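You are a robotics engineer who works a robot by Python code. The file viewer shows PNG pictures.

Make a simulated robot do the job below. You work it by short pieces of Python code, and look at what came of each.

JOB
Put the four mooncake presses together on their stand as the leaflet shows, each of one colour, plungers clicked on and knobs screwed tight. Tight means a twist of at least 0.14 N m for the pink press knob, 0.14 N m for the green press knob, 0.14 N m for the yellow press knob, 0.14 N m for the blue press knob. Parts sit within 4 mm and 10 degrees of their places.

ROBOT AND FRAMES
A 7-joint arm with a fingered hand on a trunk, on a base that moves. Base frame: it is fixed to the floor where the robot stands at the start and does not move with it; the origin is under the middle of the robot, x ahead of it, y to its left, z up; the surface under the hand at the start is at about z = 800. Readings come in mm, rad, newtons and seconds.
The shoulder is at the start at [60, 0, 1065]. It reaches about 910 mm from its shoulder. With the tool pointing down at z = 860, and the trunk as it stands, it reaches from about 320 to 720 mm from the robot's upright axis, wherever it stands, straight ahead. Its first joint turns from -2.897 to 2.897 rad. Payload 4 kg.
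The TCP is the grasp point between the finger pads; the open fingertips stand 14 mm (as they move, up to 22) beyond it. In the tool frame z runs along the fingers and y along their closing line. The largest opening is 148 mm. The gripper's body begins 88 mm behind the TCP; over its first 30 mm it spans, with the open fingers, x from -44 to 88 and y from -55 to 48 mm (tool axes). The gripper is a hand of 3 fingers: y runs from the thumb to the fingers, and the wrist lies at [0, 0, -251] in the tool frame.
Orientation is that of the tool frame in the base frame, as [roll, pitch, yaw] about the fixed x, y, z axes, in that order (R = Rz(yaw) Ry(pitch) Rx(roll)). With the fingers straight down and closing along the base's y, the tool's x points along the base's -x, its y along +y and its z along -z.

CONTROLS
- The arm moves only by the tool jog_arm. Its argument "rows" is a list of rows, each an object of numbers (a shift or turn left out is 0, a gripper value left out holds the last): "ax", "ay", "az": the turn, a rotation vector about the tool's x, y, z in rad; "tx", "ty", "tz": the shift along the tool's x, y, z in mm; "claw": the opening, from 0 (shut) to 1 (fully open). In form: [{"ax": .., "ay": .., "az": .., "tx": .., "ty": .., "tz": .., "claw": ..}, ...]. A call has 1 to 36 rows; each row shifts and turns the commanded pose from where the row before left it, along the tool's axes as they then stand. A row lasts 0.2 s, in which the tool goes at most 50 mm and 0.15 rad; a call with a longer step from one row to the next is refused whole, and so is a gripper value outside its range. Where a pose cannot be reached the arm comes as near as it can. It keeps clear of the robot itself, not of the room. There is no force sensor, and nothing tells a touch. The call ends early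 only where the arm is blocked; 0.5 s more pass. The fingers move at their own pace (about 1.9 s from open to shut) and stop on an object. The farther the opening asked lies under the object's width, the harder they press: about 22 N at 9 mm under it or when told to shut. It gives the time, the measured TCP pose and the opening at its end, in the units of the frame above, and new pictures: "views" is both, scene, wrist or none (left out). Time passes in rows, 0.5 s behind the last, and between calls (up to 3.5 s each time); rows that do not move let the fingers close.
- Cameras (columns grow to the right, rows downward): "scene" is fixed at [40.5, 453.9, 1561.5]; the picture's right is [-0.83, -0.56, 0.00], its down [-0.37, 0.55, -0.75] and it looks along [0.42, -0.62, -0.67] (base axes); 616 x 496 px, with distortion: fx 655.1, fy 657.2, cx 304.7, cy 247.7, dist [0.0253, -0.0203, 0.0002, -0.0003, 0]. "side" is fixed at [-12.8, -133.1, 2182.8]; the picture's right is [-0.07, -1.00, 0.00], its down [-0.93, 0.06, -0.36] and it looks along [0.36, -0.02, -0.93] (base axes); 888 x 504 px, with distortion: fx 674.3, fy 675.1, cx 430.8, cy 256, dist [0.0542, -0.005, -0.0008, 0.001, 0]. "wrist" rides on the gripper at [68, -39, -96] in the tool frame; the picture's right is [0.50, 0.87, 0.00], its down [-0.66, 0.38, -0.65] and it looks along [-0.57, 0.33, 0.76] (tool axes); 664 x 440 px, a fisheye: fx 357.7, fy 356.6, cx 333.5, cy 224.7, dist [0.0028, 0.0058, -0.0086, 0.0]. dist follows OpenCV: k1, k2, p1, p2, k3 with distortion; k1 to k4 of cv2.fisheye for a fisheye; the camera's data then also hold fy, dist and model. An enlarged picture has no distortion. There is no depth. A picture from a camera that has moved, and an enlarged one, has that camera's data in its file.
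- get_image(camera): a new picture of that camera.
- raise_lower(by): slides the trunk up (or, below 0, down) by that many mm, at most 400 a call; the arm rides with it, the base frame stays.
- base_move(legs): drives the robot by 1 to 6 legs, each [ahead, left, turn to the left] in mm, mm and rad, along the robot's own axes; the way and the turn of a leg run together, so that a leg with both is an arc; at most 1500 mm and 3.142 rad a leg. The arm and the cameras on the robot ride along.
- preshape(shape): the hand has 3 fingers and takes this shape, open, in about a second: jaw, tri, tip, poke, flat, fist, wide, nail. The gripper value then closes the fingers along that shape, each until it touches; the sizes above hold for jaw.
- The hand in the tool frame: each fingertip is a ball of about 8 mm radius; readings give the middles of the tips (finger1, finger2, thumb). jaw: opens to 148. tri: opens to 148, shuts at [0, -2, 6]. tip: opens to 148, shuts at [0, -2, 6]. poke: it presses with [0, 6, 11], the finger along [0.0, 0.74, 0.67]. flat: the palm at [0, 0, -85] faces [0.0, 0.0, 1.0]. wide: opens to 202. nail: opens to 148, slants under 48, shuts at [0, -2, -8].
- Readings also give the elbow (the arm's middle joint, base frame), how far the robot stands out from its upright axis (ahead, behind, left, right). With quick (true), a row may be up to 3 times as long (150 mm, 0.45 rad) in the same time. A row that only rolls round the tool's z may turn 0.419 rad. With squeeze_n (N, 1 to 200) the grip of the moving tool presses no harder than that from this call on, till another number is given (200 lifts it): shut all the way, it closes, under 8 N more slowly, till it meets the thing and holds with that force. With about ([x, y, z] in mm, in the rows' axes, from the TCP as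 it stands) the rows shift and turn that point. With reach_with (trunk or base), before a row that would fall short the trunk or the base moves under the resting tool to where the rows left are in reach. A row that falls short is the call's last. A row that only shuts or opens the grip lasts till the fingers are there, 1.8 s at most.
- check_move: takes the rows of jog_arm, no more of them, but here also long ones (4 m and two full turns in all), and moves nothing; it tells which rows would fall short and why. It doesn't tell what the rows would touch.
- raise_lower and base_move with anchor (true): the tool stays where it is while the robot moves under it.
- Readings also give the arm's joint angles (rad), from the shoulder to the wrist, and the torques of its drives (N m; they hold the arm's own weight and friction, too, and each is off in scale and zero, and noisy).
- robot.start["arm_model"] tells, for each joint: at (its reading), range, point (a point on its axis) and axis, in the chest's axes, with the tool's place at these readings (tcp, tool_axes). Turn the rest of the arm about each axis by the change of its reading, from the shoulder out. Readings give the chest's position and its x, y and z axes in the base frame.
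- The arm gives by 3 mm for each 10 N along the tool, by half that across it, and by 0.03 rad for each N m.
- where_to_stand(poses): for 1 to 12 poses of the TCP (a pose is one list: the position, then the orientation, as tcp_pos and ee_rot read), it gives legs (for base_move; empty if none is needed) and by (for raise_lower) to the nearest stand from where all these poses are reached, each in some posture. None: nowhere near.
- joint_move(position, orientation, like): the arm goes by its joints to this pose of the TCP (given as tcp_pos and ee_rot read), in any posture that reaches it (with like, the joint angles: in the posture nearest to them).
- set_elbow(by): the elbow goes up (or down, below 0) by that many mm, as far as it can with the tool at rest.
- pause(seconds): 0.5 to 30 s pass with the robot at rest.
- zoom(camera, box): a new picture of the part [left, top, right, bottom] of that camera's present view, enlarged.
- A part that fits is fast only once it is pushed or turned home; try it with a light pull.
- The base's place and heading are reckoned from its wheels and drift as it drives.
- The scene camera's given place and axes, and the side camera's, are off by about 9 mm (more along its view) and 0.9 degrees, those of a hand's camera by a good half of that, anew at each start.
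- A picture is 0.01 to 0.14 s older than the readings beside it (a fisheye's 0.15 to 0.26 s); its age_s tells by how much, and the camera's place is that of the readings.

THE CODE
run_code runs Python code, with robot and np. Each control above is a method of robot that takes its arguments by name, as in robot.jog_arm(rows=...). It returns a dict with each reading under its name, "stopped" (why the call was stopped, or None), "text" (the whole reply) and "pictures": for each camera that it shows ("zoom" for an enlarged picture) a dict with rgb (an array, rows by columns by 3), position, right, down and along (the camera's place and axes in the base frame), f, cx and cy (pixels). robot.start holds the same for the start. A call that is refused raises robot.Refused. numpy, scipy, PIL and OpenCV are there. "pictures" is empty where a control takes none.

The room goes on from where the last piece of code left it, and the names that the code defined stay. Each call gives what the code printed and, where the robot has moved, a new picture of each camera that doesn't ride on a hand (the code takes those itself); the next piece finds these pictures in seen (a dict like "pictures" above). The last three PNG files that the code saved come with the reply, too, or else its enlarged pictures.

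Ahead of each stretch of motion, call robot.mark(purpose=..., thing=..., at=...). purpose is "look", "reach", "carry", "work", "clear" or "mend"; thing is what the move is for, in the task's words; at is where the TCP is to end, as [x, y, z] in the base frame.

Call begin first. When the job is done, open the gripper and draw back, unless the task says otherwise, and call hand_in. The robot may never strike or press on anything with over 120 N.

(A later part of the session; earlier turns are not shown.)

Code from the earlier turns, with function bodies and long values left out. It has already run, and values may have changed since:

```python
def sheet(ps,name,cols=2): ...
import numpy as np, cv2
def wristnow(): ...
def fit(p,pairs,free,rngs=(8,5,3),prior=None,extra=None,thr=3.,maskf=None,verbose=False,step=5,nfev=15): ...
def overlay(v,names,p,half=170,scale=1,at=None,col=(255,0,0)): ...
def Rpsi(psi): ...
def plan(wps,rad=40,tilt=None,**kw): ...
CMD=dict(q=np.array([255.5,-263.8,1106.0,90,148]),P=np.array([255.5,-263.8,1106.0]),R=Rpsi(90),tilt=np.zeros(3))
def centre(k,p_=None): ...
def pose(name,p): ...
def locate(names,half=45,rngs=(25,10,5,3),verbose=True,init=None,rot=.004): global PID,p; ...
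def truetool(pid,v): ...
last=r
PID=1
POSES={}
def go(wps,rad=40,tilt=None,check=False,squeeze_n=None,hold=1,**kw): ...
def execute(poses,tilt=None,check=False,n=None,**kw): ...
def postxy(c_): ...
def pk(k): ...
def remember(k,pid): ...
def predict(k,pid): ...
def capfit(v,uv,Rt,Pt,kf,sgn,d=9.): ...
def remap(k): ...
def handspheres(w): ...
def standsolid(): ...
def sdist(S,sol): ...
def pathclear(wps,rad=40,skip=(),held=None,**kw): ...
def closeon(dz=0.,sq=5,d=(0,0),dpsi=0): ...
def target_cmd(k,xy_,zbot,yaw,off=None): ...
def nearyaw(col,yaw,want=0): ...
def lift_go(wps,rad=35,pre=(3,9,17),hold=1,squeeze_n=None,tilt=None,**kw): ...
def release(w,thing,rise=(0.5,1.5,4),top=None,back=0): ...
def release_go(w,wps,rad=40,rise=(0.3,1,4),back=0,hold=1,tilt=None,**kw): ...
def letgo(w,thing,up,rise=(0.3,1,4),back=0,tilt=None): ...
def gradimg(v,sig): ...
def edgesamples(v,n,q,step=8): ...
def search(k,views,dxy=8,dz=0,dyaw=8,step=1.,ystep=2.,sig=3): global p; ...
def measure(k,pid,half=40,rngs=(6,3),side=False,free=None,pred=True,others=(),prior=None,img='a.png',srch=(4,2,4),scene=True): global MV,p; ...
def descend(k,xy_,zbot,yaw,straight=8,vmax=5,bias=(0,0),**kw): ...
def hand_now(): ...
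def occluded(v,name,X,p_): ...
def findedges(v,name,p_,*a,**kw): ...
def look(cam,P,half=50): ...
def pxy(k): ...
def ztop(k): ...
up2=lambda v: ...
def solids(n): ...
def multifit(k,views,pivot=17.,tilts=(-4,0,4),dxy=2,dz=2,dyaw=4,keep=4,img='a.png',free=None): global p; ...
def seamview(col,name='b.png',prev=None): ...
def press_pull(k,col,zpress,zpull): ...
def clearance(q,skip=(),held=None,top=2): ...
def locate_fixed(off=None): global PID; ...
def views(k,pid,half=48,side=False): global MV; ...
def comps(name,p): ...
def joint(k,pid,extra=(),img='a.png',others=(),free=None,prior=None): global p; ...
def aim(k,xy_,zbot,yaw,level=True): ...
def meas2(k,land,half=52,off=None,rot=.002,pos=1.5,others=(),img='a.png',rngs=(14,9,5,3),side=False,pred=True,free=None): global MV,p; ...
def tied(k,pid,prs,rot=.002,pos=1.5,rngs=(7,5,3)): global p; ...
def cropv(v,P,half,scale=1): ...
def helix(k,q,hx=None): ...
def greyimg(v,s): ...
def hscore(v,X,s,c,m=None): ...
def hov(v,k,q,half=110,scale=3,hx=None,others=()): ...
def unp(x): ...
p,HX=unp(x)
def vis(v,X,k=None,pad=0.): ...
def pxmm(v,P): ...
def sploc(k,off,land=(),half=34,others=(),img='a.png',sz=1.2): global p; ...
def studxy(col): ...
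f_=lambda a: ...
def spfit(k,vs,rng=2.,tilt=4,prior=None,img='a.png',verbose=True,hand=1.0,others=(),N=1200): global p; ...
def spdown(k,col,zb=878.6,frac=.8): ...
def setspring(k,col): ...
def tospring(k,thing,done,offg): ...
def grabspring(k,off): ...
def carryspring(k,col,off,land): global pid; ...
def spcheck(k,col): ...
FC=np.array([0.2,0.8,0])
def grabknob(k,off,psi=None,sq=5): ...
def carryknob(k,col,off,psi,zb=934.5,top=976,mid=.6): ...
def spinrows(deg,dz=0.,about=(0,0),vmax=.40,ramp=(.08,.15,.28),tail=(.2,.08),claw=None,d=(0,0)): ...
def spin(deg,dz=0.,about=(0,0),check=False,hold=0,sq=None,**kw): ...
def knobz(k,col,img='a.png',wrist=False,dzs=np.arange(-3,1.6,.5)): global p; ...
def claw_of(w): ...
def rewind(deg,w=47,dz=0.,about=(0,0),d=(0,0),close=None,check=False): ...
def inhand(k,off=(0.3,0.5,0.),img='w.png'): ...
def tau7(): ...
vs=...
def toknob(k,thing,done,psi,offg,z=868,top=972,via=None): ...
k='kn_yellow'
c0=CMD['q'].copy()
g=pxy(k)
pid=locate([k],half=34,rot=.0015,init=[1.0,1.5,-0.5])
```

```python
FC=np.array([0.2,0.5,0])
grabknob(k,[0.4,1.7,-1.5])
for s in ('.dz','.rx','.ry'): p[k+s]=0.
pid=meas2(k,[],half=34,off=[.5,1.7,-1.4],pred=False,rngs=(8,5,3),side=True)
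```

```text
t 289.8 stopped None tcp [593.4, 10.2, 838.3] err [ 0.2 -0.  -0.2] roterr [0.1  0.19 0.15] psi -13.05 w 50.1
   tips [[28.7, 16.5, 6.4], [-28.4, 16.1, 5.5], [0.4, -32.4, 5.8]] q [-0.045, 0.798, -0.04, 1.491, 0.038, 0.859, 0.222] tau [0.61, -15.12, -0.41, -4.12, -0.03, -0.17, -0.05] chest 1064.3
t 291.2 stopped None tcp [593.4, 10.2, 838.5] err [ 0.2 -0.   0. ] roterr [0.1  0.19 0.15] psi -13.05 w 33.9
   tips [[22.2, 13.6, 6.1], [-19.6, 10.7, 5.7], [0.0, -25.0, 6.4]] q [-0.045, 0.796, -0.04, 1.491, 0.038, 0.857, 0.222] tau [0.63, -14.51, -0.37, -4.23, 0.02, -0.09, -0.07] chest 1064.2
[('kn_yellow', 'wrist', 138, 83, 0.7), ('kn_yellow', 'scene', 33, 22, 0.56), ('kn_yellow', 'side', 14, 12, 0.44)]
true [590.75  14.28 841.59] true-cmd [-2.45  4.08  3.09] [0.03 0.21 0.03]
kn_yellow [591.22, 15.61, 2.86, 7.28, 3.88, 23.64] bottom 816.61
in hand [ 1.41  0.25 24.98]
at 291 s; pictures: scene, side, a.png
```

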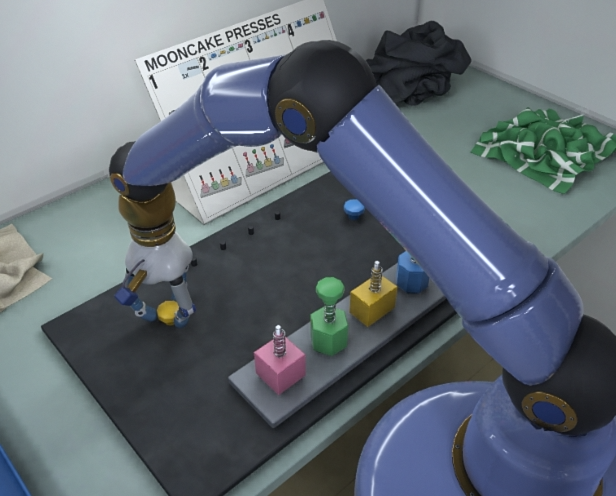

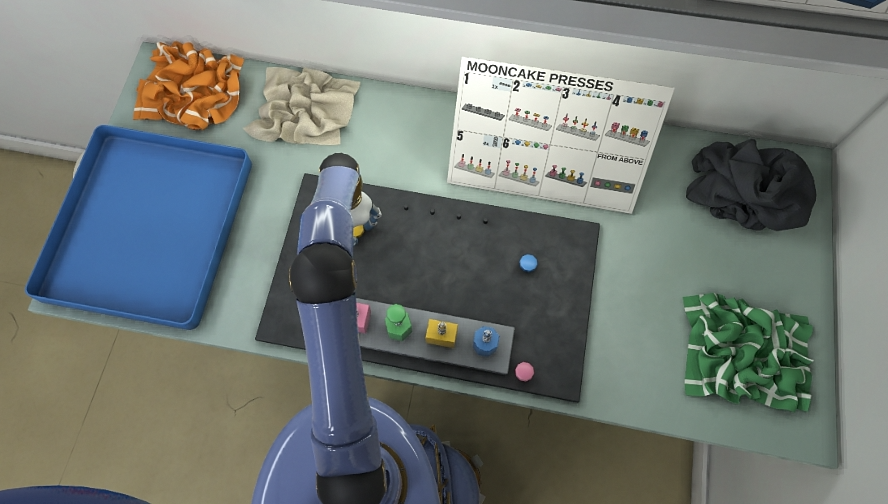

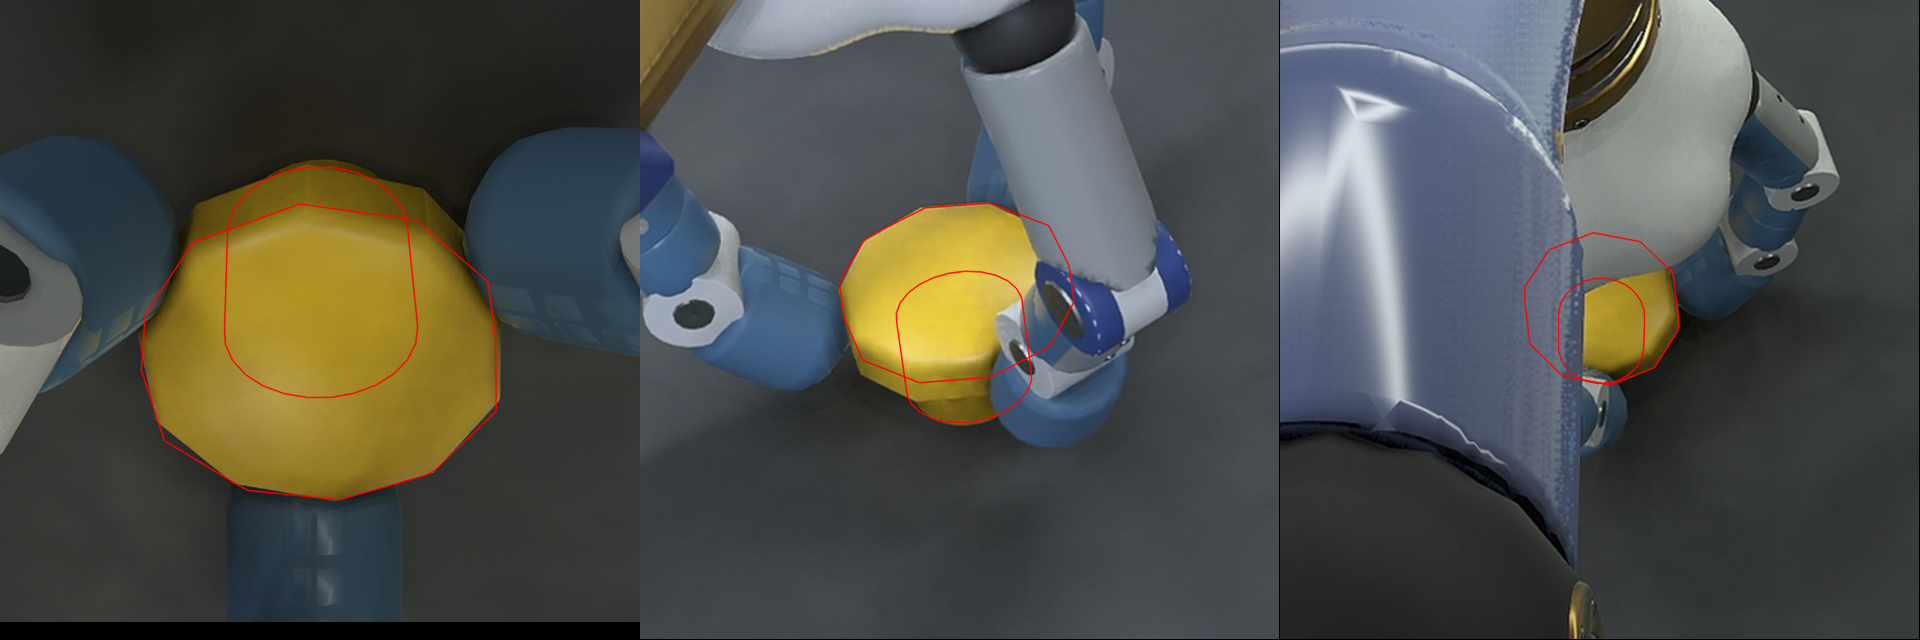

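```python
for s,x in zip(pk(k),(593.5,13.0,0,0,0,22.8)): p[s]=x
pid=locate_fixed(np.array([.5,1.7,-1.0])); vs=views(k,pid,34)
multifit(k,vs[:1],pivot=19.,tilts=(-3,0,3),dxy=2.1,dz=1,dyaw=2,keep=4,img=None)
pr={'dp%d_%d'%(pid,i):((0. if i<3 else p['dp%d_%d'%(pid,i)]),.002 if i<3 else .7) for i in range(6)}
p=fit(p,[(v,k) for v in vs],list(pr)+pk(k),rngs=(6,4,3),prior=pr,thr=2,verbose=True)
POSES[pid]['true']=truetool(pid,vs[0]); print((POSES[pid]['true'][1]-CMD['P']).round(2),[round(float(p[x]),2) for x in pk(k)]); remember(k,pid)
sheet([overlay(vs[0],[k],p,320),overlay(vs[1],[k],p,213,1.5)],'a.png',2)
```

```text
cand 6.4 151 [(168, 151, 0.23)] [594.83, 13.68, -0.18, -1.67, -1.12, 22.23]
 cand 6.4 152 [(168, 152, 0.23)] [594.82, 13.7, -0.16, -1.64, -1.1, 22.22]
 cand 6.4 151 [(168, 151, 0.23)] [594.83, 13.68, -0.18, -1.67, -1.12, 22.23]
 cand 6.3 152 [(168, 152, 0.23)] [594.82, 13.71, -0.16, -1.64, -1.1, 22.22]
kn_yellow [594.82, 13.7, -0.16, -1.64, -1.1, 22.22] bottom z 813.59
[('kn_yellow', 'wrist', 170, 153, 0.27), ('kn_yellow', 'scene', 48, 43, 0.28)]
[-0.26  0.64 -0.93] [594.01, 12.66, -0.07, -1.62, -0.99, 22.16]
in hand [ 2.01  0.74 23.89]
at 291 s; pictures: a.png
```

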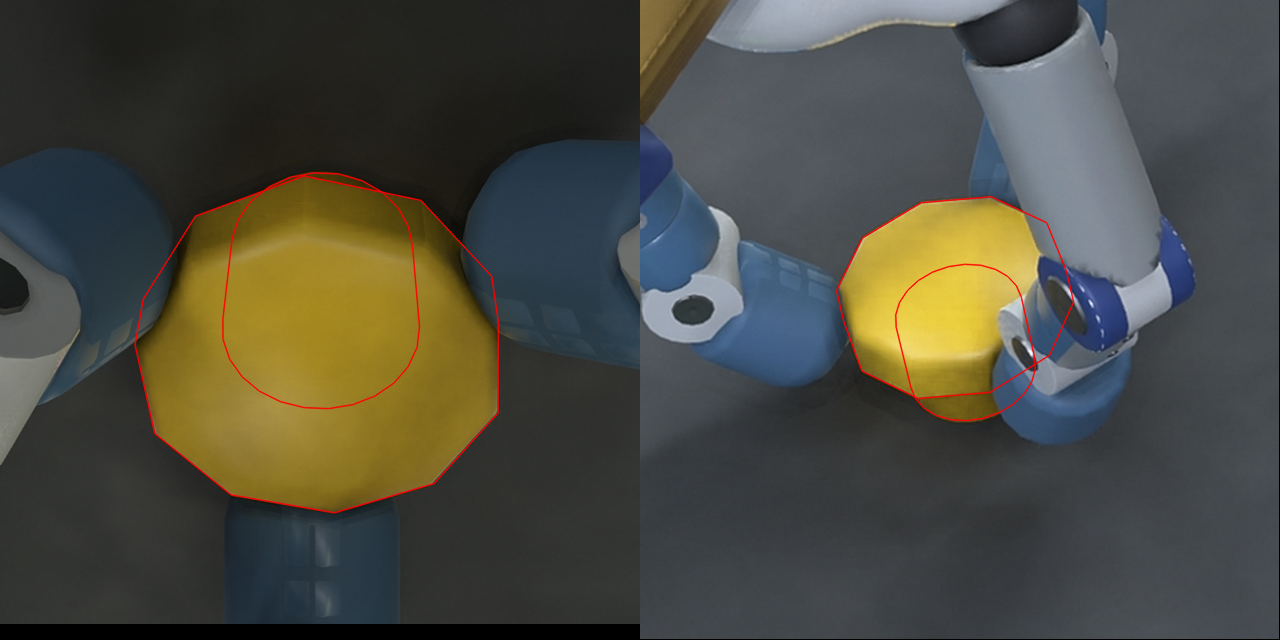

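```python
def upright(k,pid):
    R,t=pose(k,p); G=t+R@[0,0,12.]; p[k+'.rx']=p[k+'.ry']=0.; p[k+'.x'],p[k+'.y']=G[:2]; remember(k,pid)
upright(k,pid)
wp=carryknob(k,'yellow',[0.4,0.8,-0.5],122,zb=935,top=978)
print(go(wp,rad=18,check=True)[:120])
r=lift_go(wp,rad=18,pre=(3,9,17),v1=4)
def measknob(k,col,land,init=(0.8,0.3,0),loc=True):
    global p
    if loc: pid=locate(land,half=45,rot=.002,init=list(init))
    else: pid=locate_fixed(POSES[PID]['true'][1]-POSES[PID]['cmd'][1]); POSES[pid]['prs']=[]
    predict(k,pid); vs=views(k,pid,40)
    multifit(k,vs[:1],pivot=19.,tilts=(0,),dxy=1.4,dz=1,dyaw=2,keep=2,img=None)
    pr={'dp%d_%d'%(pid,i):((0. if i<3 else p['dp%d_%d'%(pid,i)]),.002 if i<3 else 1.) for i in range(6)}
    p=fit(p,POSES[pid]['prs']+[(v,k) for v in vs],list(pr)+pk(k),rngs=(7,4,3),prior={**pr,k+'.rx':(0,.4),k+'.ry':(0,.4)},thr=2,verbose=True)
    POSES[pid]['true']=truetool(pid,vs[0]); print('true-cmd',(POSES[pid]['true'][1]-CMD['P']).round(2),[round(float(p[x]),2) for x in pk(k)],'bottom',round(p['zmat']+p[k+'.dz'],2),'off stud',(pxy(k)-studxy(col)).round(2)); remember(k,pid)
    sheet([overlay(vs[0],[k,'plg_'+col],p,320),overlay(vs[1],[k,'plg_'+col],p,213,1.5)],'a.png',2); return pid
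pid=measknob(k,'yellow',['body_yellow','kn_green','body_green'])
```

```text
in hand [ 2.29  0.46 23.89]
[(2.7, 'plg_yellow', [344.0, -160.0, 958.0]), (16.8, 'sp3', [344.0, -160.0, 958.0]), (30.2, 'kn_green', [409.0, -115.0, 977.0]), (49.2, 'plg_green', [409.0, -115.0, 977.0])]
every row is in reach
fingertips at the last pose, as now bent (base frame): [[317.0, -162.0, 953.0], [354.0, -142.0, 95
t 296.4 stopped None tcp [345.5, -162.0, 957.0] err [ 2.6 -0.9 -2.4] roterr [ 0.11 -0.   -0.11] psi 121.89 w 36.7
   tips [[23.3, 12.8, 5.0], [-19.8, 12.1, 5.6], [0.1, -23.3, 5.6]] q [0.714, 0.08, 0.204, 2.222, -0.021, 0.843, -2.623] tau [0.33, -7.07, 0.35, -4.42, -0.13, -0.13, -0.04] chest 1064.3
[('body_yellow', 'wrist', 215, 162, 0.38), ('kn_green', 'wrist', 92, 72, 0.34), ('body_green', 'wrist', 51, 25, 1.08)]
pid 115 true [ 345.82 -160.82  958.05] true-read [0.32 1.18 1.05] true-cmd [ 2.88  0.3  -1.34] rot true-cmd [ 0.09 -0.03 -0.1 ]
 cand 5.8 126 [(139, 126, 0.35)] [343.62, -161.54, 120.65, 0.31, -1.04, 157.74]
 cand 5.8 126 [(139, 126, 0.35)] [343.63, -161.53, 120.65, 0.32, -1.05, 157.75]
kn_yellow [343.62, -161.54, 120.65, 0.31, -1.04, 157.74] bottom z 934.41
[('body_yellow', 'wrist', 199, 162, 0.32), ('kn_green', 'wrist', 91, 73, 0.32), ('body_green', 'wrist', 51, 24, 1.07), ('kn_yellow', 'wrist', 141, 125, 0.36), ('kn_yellow', 'scene', 68, 67, 0.25)]
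true-cmd [ 2.88  0.33 -1.34] [343.52, -161.63, 120.77, 0.15, -0.89, 157.72] bottom 934.52 off stud [ 2.37 -0.48]
in hand [ 2.42  0.48 23.53]
at 296 s; pictures: scene, side, a.png
```

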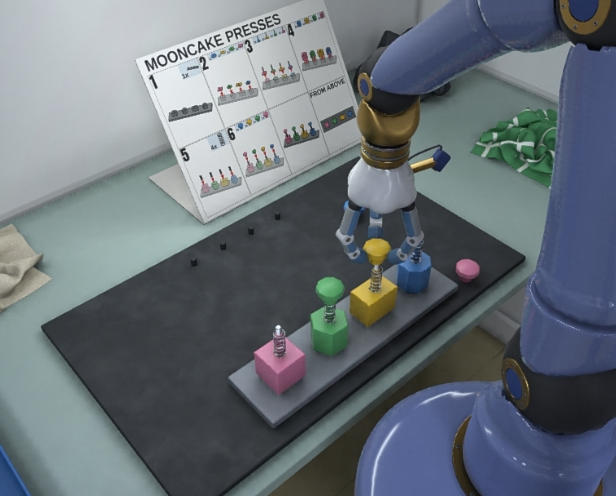

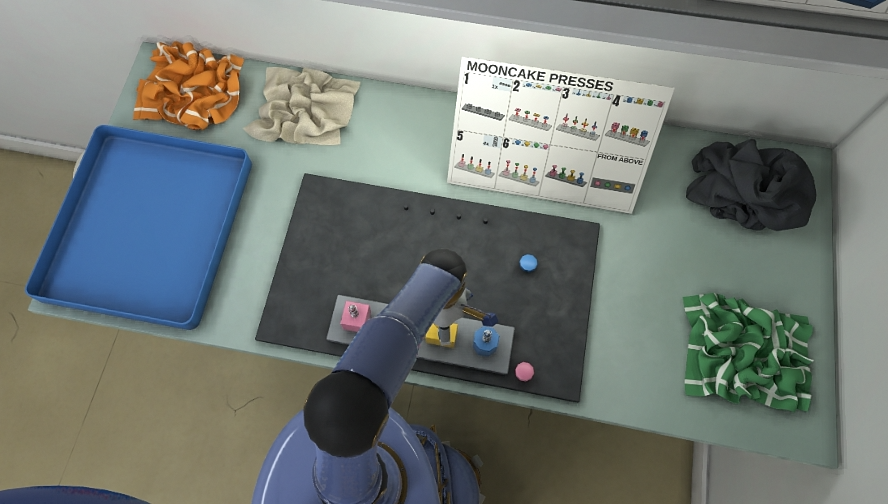

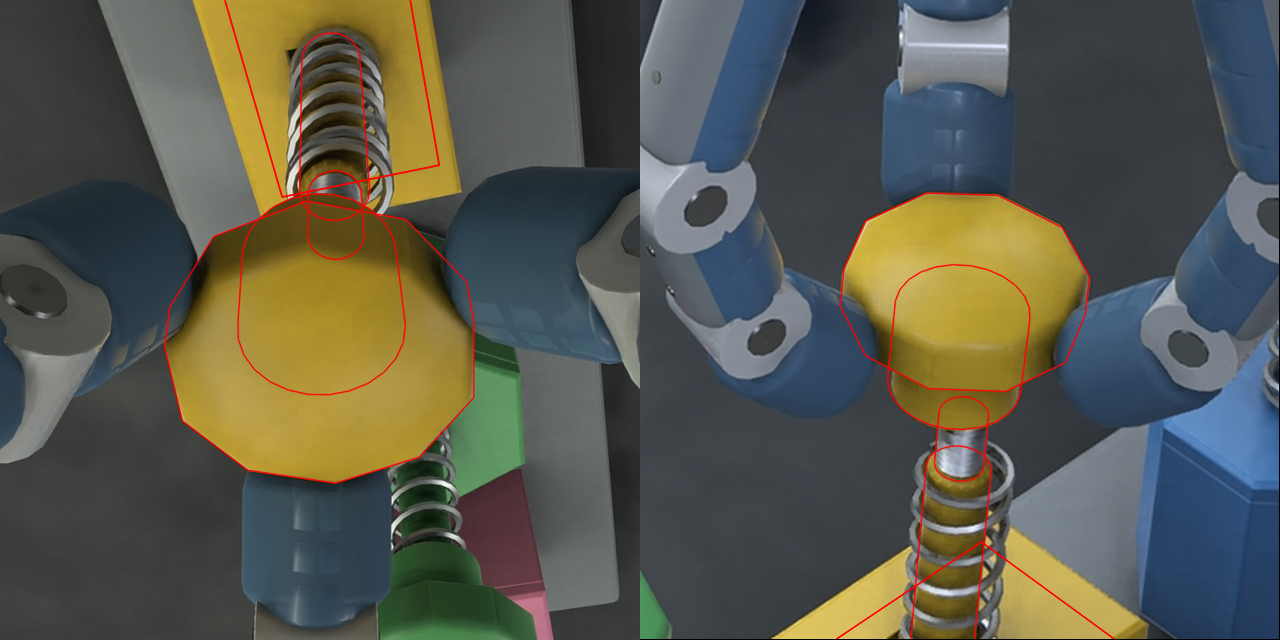

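```python
p[k+'.rx']*=.3; p[k+'.ry']*=.3
q1,tl=aim(k,studxy('yellow'),932.3,p[k+'.yaw']); c0=CMD['q'].copy(); d=q1-c0; print(d.round(2),np.degrees(tl).round(2))
r=execute([c0+d*a for a in (.55,1,1)],tilt=tl,n=2)
pid=measknob(k,'yellow',['body_yellow','kn_green'])
```

```text
[-2.27  0.5  -2.23  0.    0.  ] [-0.05  0.27  0.  ]
t 297.1 stopped None tcp [341.9, -160.6, 956.7] err [ 1.2  0.  -0.5] roterr [ 0.15 -0.27 -0.11] psi 121.89 w 36.3
   tips [[23.3, 12.8, 5.0], [-19.8, 12.1, 5.6], [0.1, -23.3, 5.6]] q [0.716, 0.075, 0.202, 2.236, -0.019, 0.834, -2.625] tau [0.92, -7.21, -0.18, -4.16, -0.01, -0.16, -0.12] chest 1064.3
[('body_yellow', 'wrist', 208, 162, 0.28), ('kn_green', 'wrist', 80, 57, 0.24)]
pid 116 true [ 344.44 -159.77  955.83] true-read [ 2.54  0.83 -0.87] true-cmd [ 3.76  0.86 -1.33] rot true-cmd [ 0.18 -0.22 -0.12]
 cand 5.7 129 [(141, 129, 0.29)] [342.09, -160.42, 118.46, 0.66, -0.71, 157.81]
 cand 5.6 128 [(140, 128, 0.28)] [342.09, -160.42, 118.46, 0.66, -0.71, 157.82]
kn_yellow [342.09, -160.42, 118.46, 0.66, -0.71, 157.81] bottom z 932.21
[('body_yellow', 'wrist', 195, 148, 0.14), ('kn_green', 'wrist', 83, 60, 0.23), ('kn_yellow', 'wrist', 142, 121, 0.28), ('kn_yellow', 'scene', 32, 15, 1.14)]
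true-cmd [ 3.81  0.88 -1.31] [342.2, -160.47, 118.52, 0.56, -0.85, 157.9] bottom 932.27 off stud [1.05 0.68]
in hand [ 2.41  0.63 23.58]
at 297 s; pictures: scene, side, a.png
```

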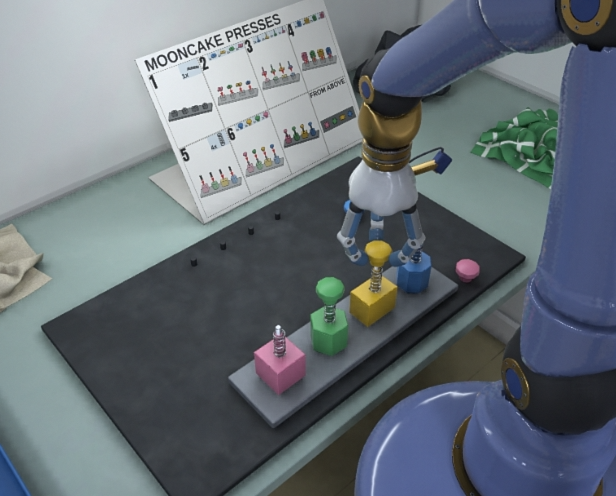

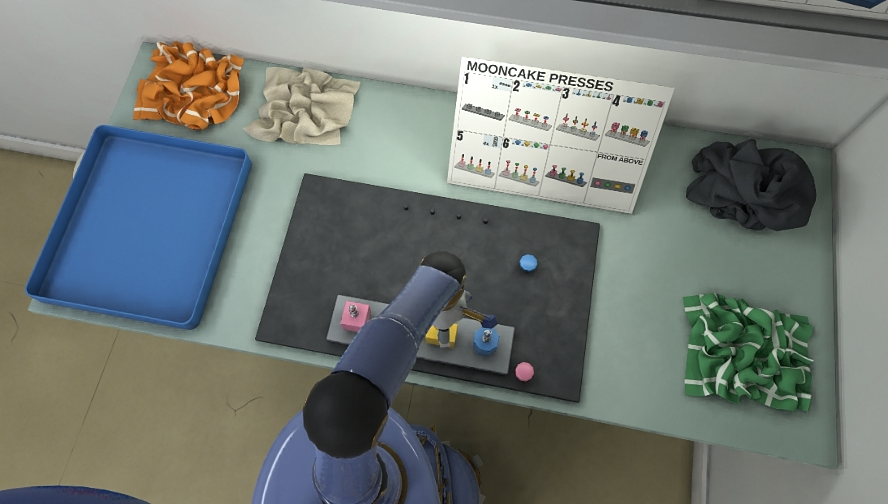

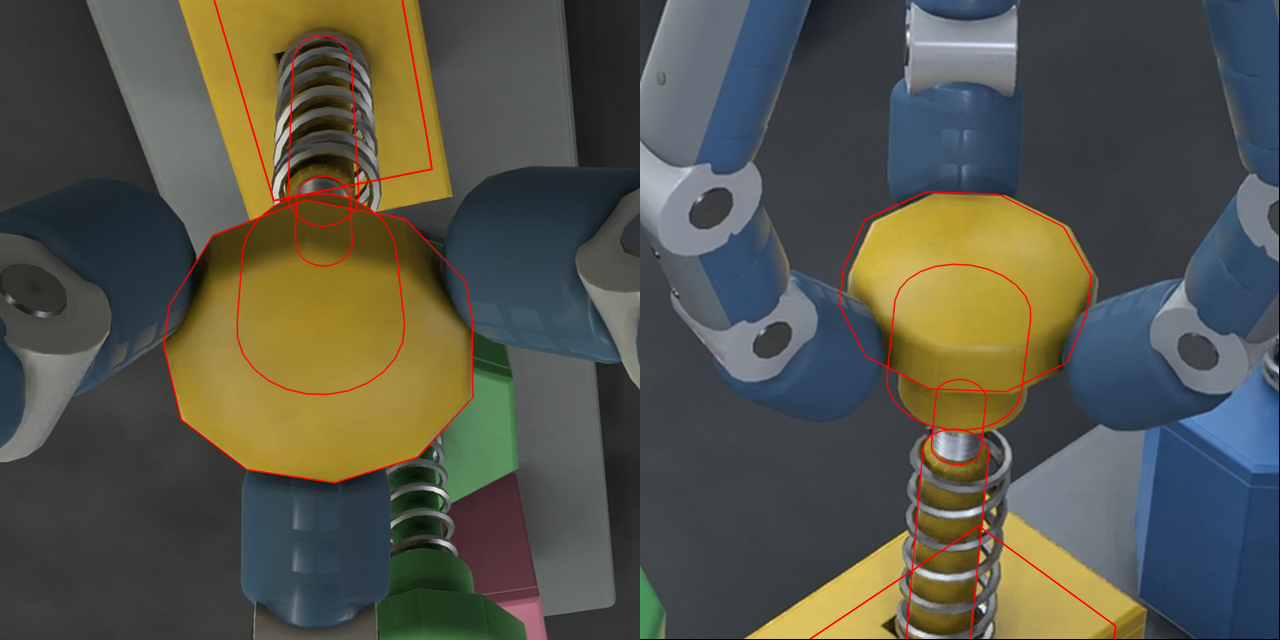

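```python
c0=CMD['q'].copy(); d=np.array([-.2,.6])
r=execute([c0+[d[0],d[1],z,0,0] for z in (-1,-3,-5.5,-8,-9.8,-10.6,-10.6)])
p[k+'.x'],p[k+'.y']=studxy('yellow'); p[k+'.dz']=923-p['zmat']
knobz(k,'yellow'); inhand(k,off=(2.5,0,-.5))
```

```text
t 298.7 stopped None tcp [340.6, -159.2, 945.8] err [ 0.1  0.8 -0.8] roterr [ 0.05 -0.33 -0.11] psi 121.89 w 35.5
   tips [[21.9, 13.1, 4.6], [-19.8, 11.5, 6.1], [0.8, -25.4, 5.4]] q [0.712, 0.089, 0.202, 2.253, -0.024, 0.801, -2.618] tau [0.41, -6.0, 0.29, -2.59, 0.12, 0.17, -0.08] chest 1064.3
kn_yellow scene: bottom 922.34 yaw 155.2 slip -2.7 xy [-0.36 -0.17] [('kn_yellow', 'scene', 68, 55, 0.63)]
wrist: knob in hand [ 2.39 -0.17 22.97] yaw against hand -1.5 [('kn_yellow', 'wrist', 150, 124, 0.38)]
at 299 s; pictures: scene, side, a.png, w.png
```

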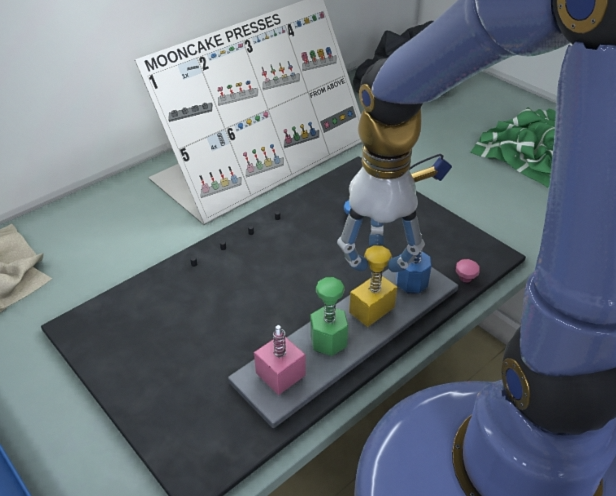

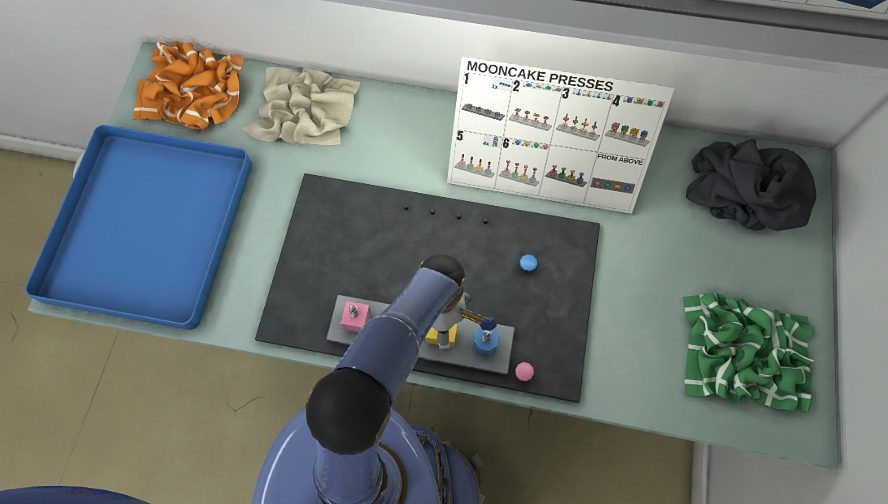

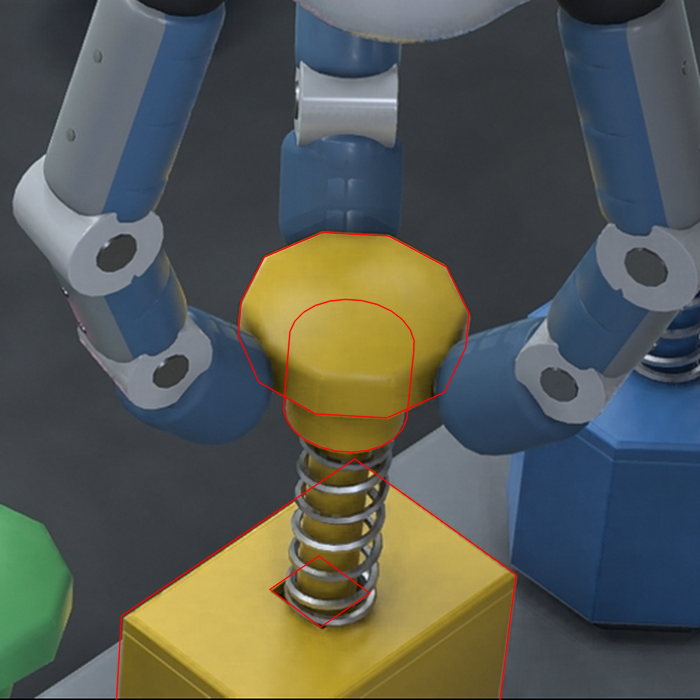

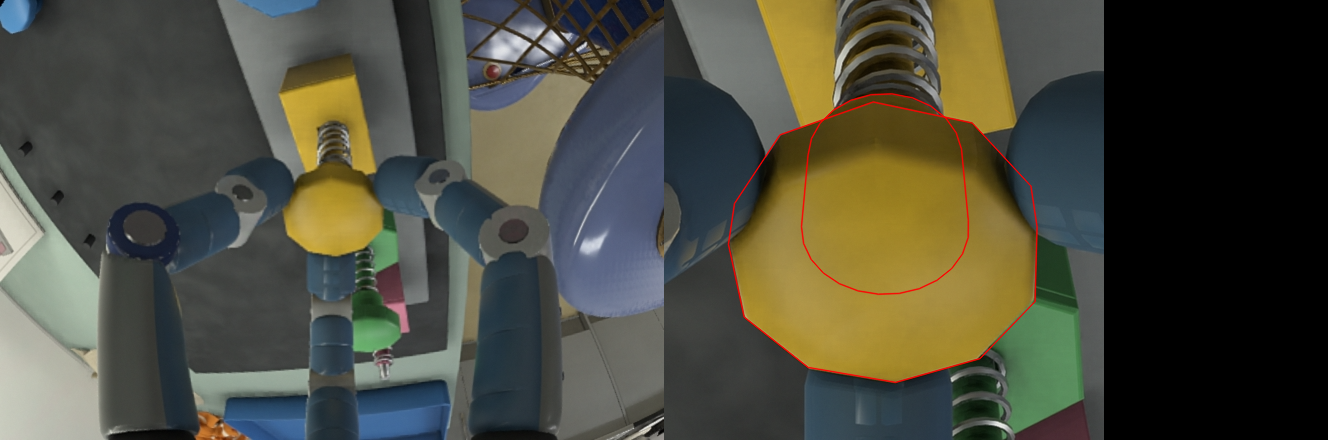

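```python
robot.mark(purpose='work',thing='yellow press knob',at=[341.2,-161.2,942])
print(spin(312,check=True)[:100])
r=spin(312,-.8,about=(1.5,-.3),vmax=.38,hold=1)
p[k+'.yaw']-=312; p[k+'.dz']-=1.1; TURN=312
knobz(k,'yellow'); inhand(k,off=(1,0,-.5))
```

```text
every row is in reach
fingertips at the last pose, as now bent (base frame): [[324.0, -180.0, 941.0]
t 302.7 stopped None tcp [340.4, -160.1, 946.0] err [ 1.1 -0.6  0.2] roterr [ 0.2  -0.03 -0.1 ] psi 169.9 w 34.6
   tips [[21.9, 13.1, 4.6], [-20.3, 12.1, 6.1], [-0.5, -24.6, 5.3]] q [0.305, 0.093, -0.223, 2.255, 0.03, 0.799, 2.772] tau [0.32, -6.14, -0.56, -2.7, -0.08, 0.15, -0.05] chest 1064.3
kn_yellow scene: bottom 919.89 yaw -158.2 slip -1.3 xy [-0.11 -0.05] [('kn_yellow', 'scene', 16, 13, 0.56)]
wrist: knob in hand [ 2.17  0.5  23.29] yaw against hand -1.2 [('kn_yellow', 'wrist', 141, 116, 0.38)]
at 303 s; pictures: scene, side, a.png, w.png
```

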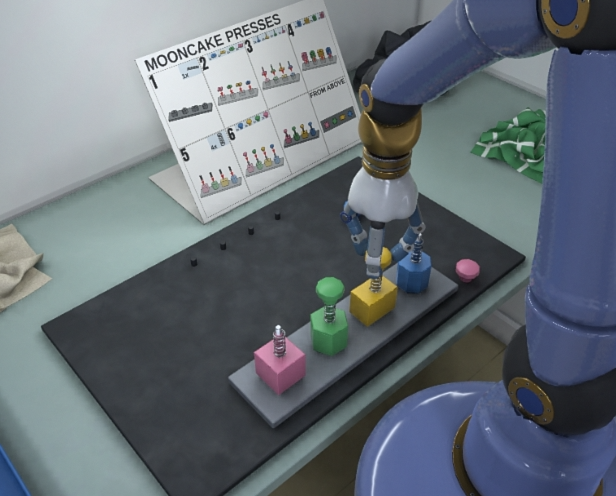

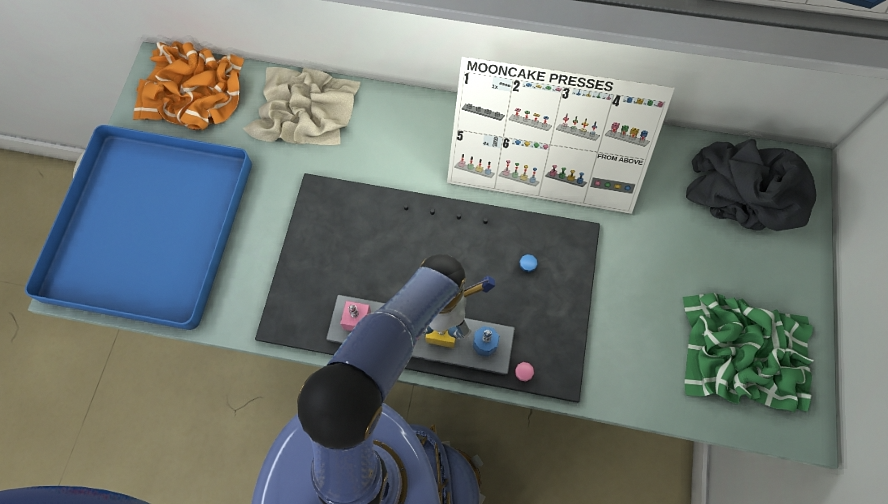

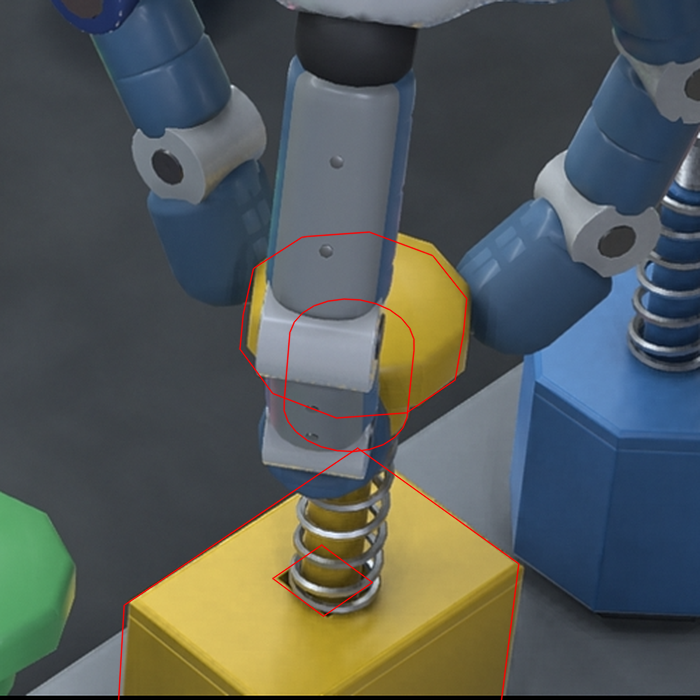

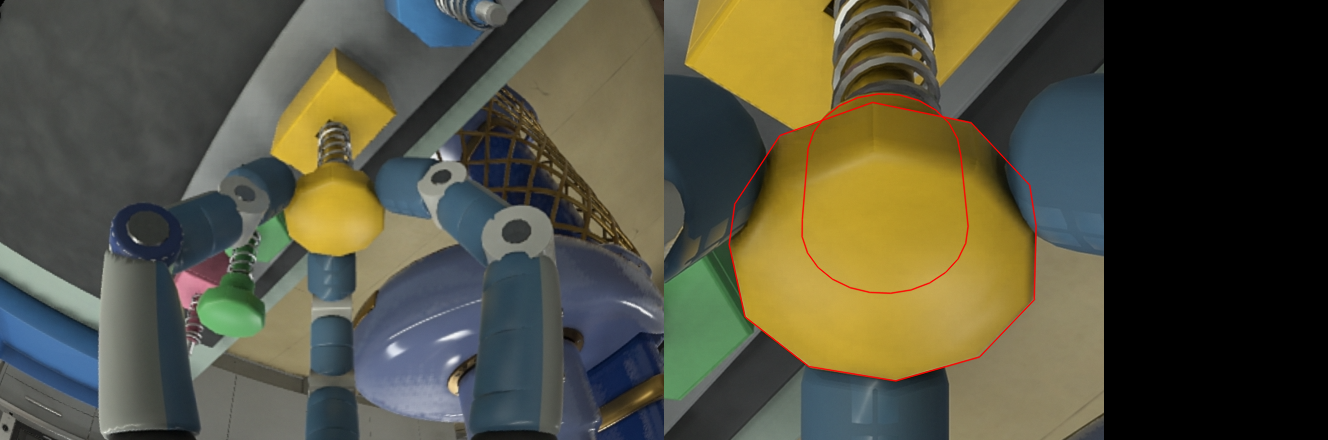

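```python
print(rewind(324,check=True)[:100])
d=(Rpsi(CMD['q'][3]+324)@[.8,-.2,0])[:2]
r=rewind(324,dz=.6,about=(1.5,-.3),d=d,close=5)
p[k+'.dz']=922-p['zmat']; knobz(k,'yellow'); inhand(k,off=(2,0,-.5))
```

```text
every row is in reach
fingertips at the last pose, as now bent (base frame): [[315.0, -166.0, 940.0]
t 308.3 stopped None tcp [340.5, -160.9, 945.3] err [ 0.7 -0.4 -1.1] roterr [ 0.16 -0.   -0.08] psi 133.92 w 32.1
   tips [[21.4, 12.5, 6.2], [-20.2, 12.1, 5.9], [0.1, -24.7, 5.9]] q [0.621, 0.094, 0.106, 2.251, -0.016, 0.805, -2.841] tau [0.61, -6.75, -0.05, -3.94, -0.08, -0.11, -0.04] chest 1064.2
kn_yellow scene: bottom 921.77 yaw -155.5 slip 2.7 xy [-0.55 -0.27] [('kn_yellow', 'scene', 66, 61, 0.58)]
wrist: knob in hand [ 1.34 -0.55 23.43] yaw against hand -0.3 [('kn_yellow', 'wrist', 147, 109, 0.54)]
at 308 s; pictures: scene, side, a.png, w.png
```

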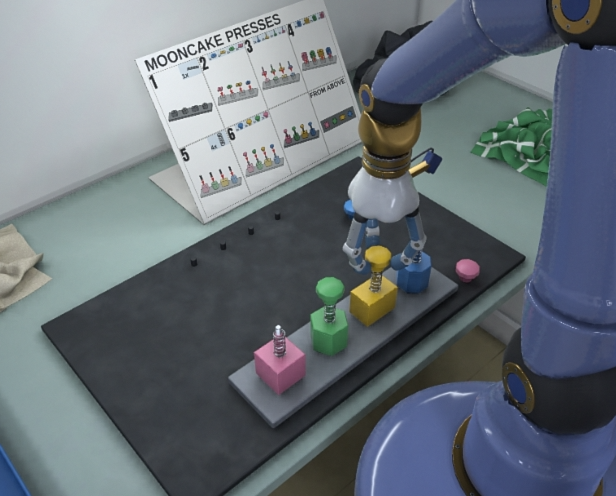

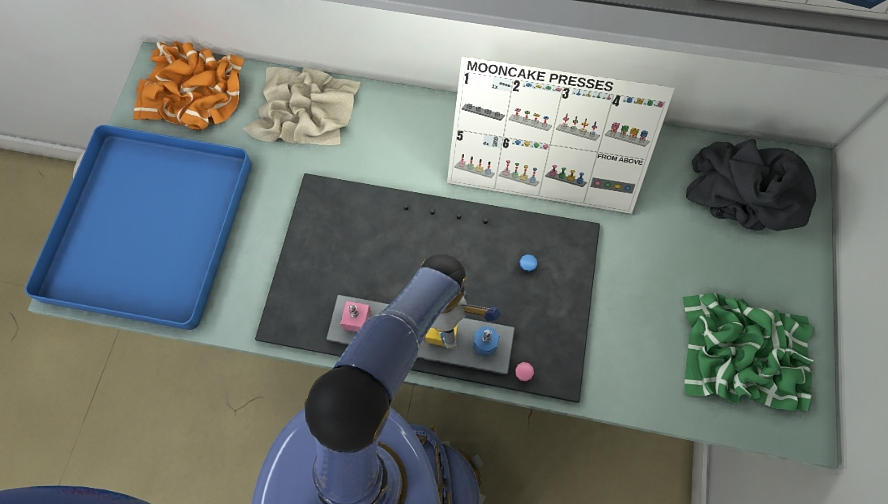

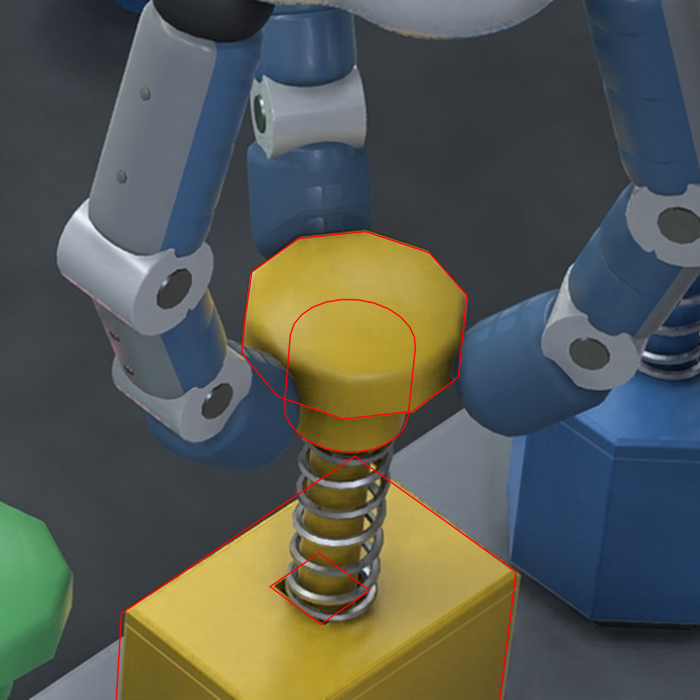

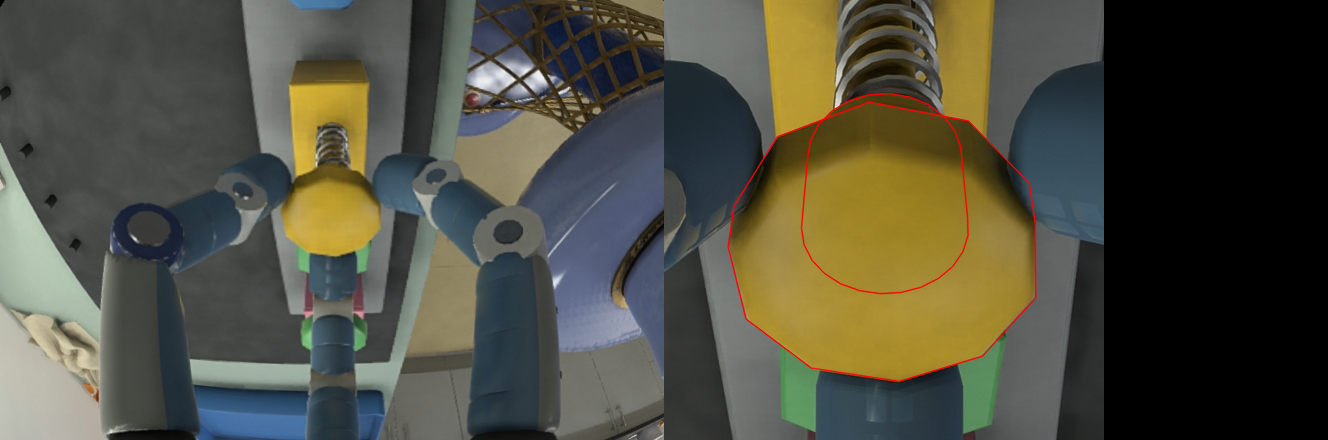

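```python
def stroke(k,col,deg=324,ab=(.5,-.3),off=(1.5,0,-.5),vmax=.4):
    r=spin(deg,-1.25*deg/360,about=ab,vmax=vmax,hold=1); p[k+'.yaw']-=deg-1; p[k+'.dz']-=1.25*deg/360
    return inhand(k,off=off,img='w.png')
def back(k,col,deg=324,ab=(.5,-.3),off=(1.5,0,-.5),dz=0.,d=(0,0)):
    r=rewind(deg,dz=dz,about=ab,d=d,close=5); knobz(k,col); return inhand(k,off=off,img='w.png')
for i in range(2):
    stroke(k,'yellow'); TURN+=324
    if tau7()>.03: break
    back(k,'yellow')
print(TURN)
```

```text
t 312.3 stopped None tcp [341.4, -161.8, 945.2] err [ 2.  -1.3 -0. ] roterr [ 0.19 -0.08  0.13] psi 170.13 w 32.5
   tips [[21.4, 12.5, 6.2], [-20.2, 12.1, 5.9], [0.1, -24.7, 5.9]] q [0.34, 0.096, -0.192, 2.253, 0.028, 0.799, 2.765] tau [0.39, -6.82, -0.47, -3.6, -0.04, -0.06, -0.02] chest 1063.8
wrist: knob in hand [ 1.31 -0.06 22.8 ] yaw against hand -0.2 [('kn_yellow', 'wrist', 151, 127, 0.36)]
t 318.0 stopped None tcp [341.4, -161.8, 944.3] err [ 1.6 -1.3 -0.9] roterr [-0.08  0.25 -0.08] psi 133.92 w 36.3
   tips [[21.0, 11.9, 5.0], [-21.5, 11.6, 5.3], [0.8, -26.0, 5.0]] q [0.649, 0.098, 0.14, 2.251, -0.026, 0.801, -2.827] tau [0.5, -6.89, 0.02, -4.15, -0.12, -0.21, -0.01] chest 1063.7
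kn_yellow scene: bottom 921.4 yaw -478.0 slip 0.5 xy [0.35 0.17] [('kn_yellow', 'scene', 68, 66, 0.29)]
wrist: knob in hand [ 0.9  -0.87 23.36] yaw against hand 0.3 [('kn_yellow', 'wrist', 149, 100, 0.69)]
t 322.1 stopped None tcp [339.4, -162.3, 942.4] err [-0.  -1.8 -1.7] roterr [ 0.03  0.29 -0.33] psi 169.67 w 36.2
   tips [[21.0, 11.9, 5.0], [-22.0, 12.0, 6.6], [0.8, -26.0, 5.0]] q [0.227, 0.105, -0.307, 2.251, 0.038, 0.799, 2.763] tau [1.04, -7.06, -0.7, -3.72, -0.07, 0.06, -0.07] chest 1063.8
wrist: knob in hand [ 1.06 -0.84 22.91] yaw against hand 2.0 [('kn_yellow', 'wrist', 142, 122, 0.3)]
t 327.9 stopped None tcp [340.3, -161.8, 943.6] err [ 0.5 -1.3 -0.5] roterr [-0.17  0.   -0.02] psi 133.98 w 34.6
   tips [[21.0, 11.7, 5.3], [-22.0, 12.0, 6.6], [-0.6, -25.6, 6.4]] q [0.579, 0.098, 0.066, 2.257, -0.016, 0.791, -2.841] tau [0.66, -6.73, 0.11, -3.94, -0.05, -0.12, -0.07] chest 1063.7
kn_yellow scene: bottom 919.98 yaw -799.8 slip 1.2 xy [0.18 0.09] [('kn_yellow', 'scene', 66, 64, 0.41)]
wrist: knob in hand [ 0.9  -0.96 22.13] yaw against hand 1.9 [('kn_yellow', 'wrist', 152, 124, 0.66)]
960
at 328 s; pictures: scene, side, a.png, w.png
```

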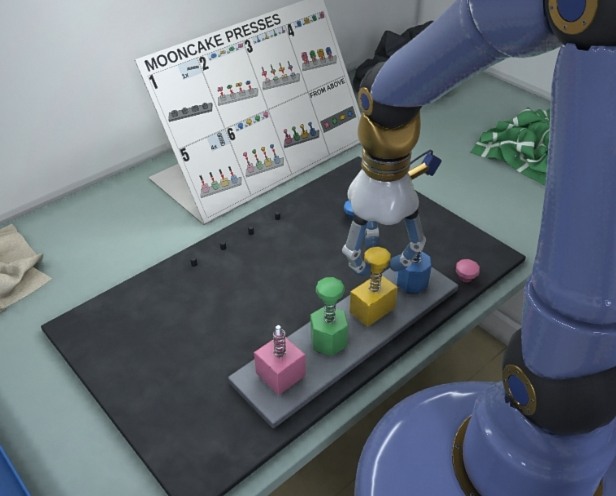

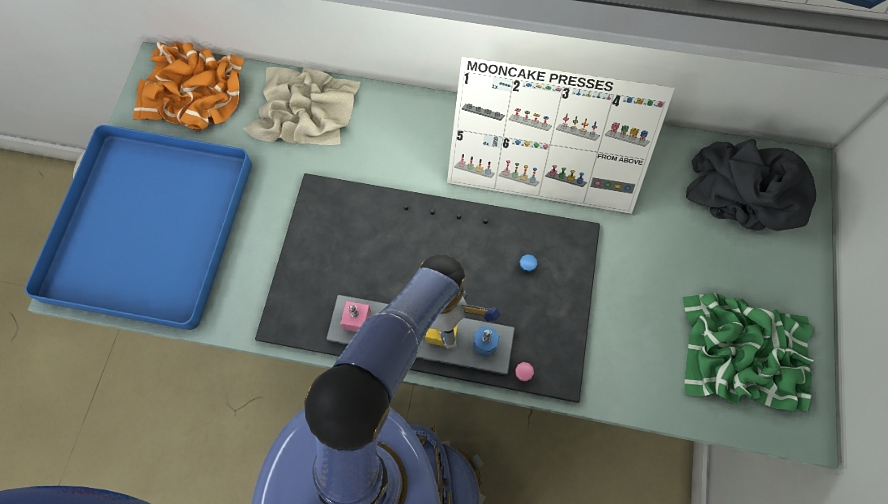

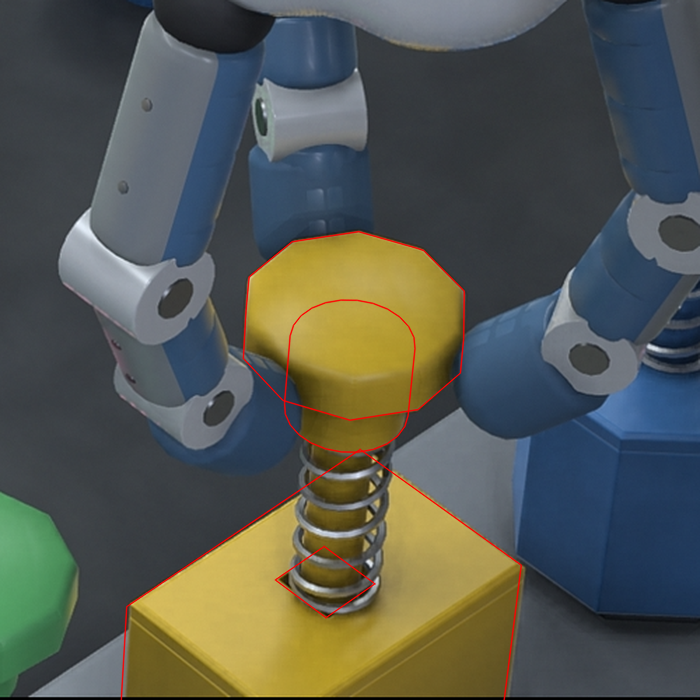

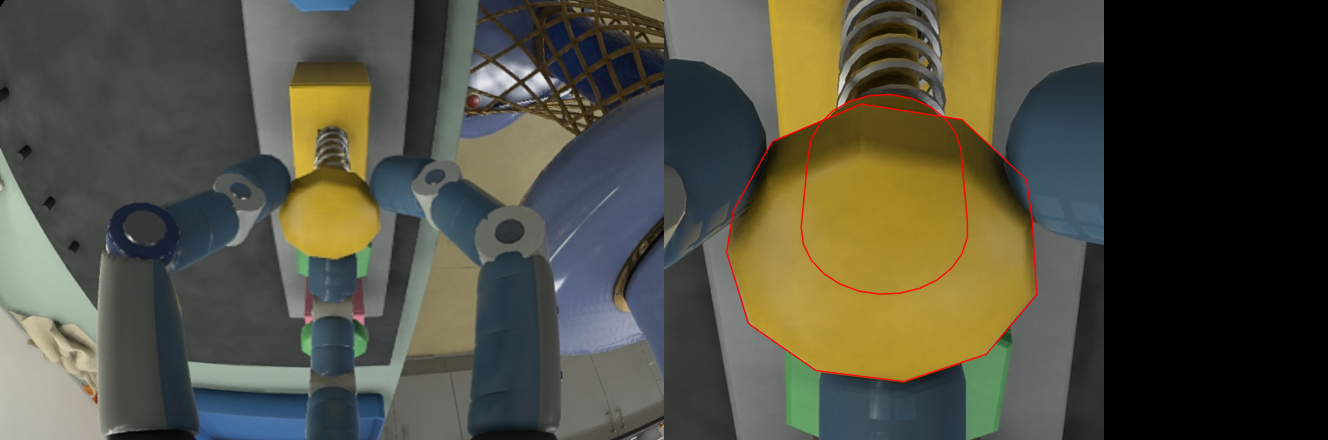

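```python
def runin(k,col,first,total,ab=(.4,-.5),off=(1.5,0,-.5),step=36):
    done=0
    if first:
        t_,rel=stroke(k,col,first,ab=ab,off=off,vmax=.36); done=first
    while tau7()<.04 and done+12<=total:
        s=min(step,total-done); spin(s,-.1,about=ab,vmax=.15,ramp=(.1,),tail=(.08,)); p[k+'.yaw']-=s; done+=s; inhand(k,off=off)
    print('turned',done,'tau7',tau7()); return done
TURN+=runin(k,'yellow',220,324)
knobz(k,'yellow')
```

```text
t 331.1 stopped None tcp [340.3, -161.5, 942.1] err [ 0.8  0.2 -1.2] roterr [0.04 0.14 0.13] psi -85.87 w 36.0
   tips [[20.9, 12.3, 5.4], [-19.8, 12.2, 5.8], [0.7, -24.8, 5.3]] q [0.3, 0.103, -0.234, 2.253, 0.028, 0.792, 0.948] tau [0.56, -6.53, -0.48, -3.03, 0.13, -0.01, 0.12] chest 1063.8
wrist: knob in hand [ 1.5  -0.39 23.02] yaw against hand -5.8 [('kn_yellow', 'wrist', 143, 119, 0.35)]
turned 220 tau7 0.12
kn_yellow scene: bottom 919.23 yaw -1026.1 slip -7.3 xy [-0.27 -0.13] [('kn_yellow', 'scene', 42, 28, 0.57)]
at 331 s; pictures: scene, side, w.png, a.png
```

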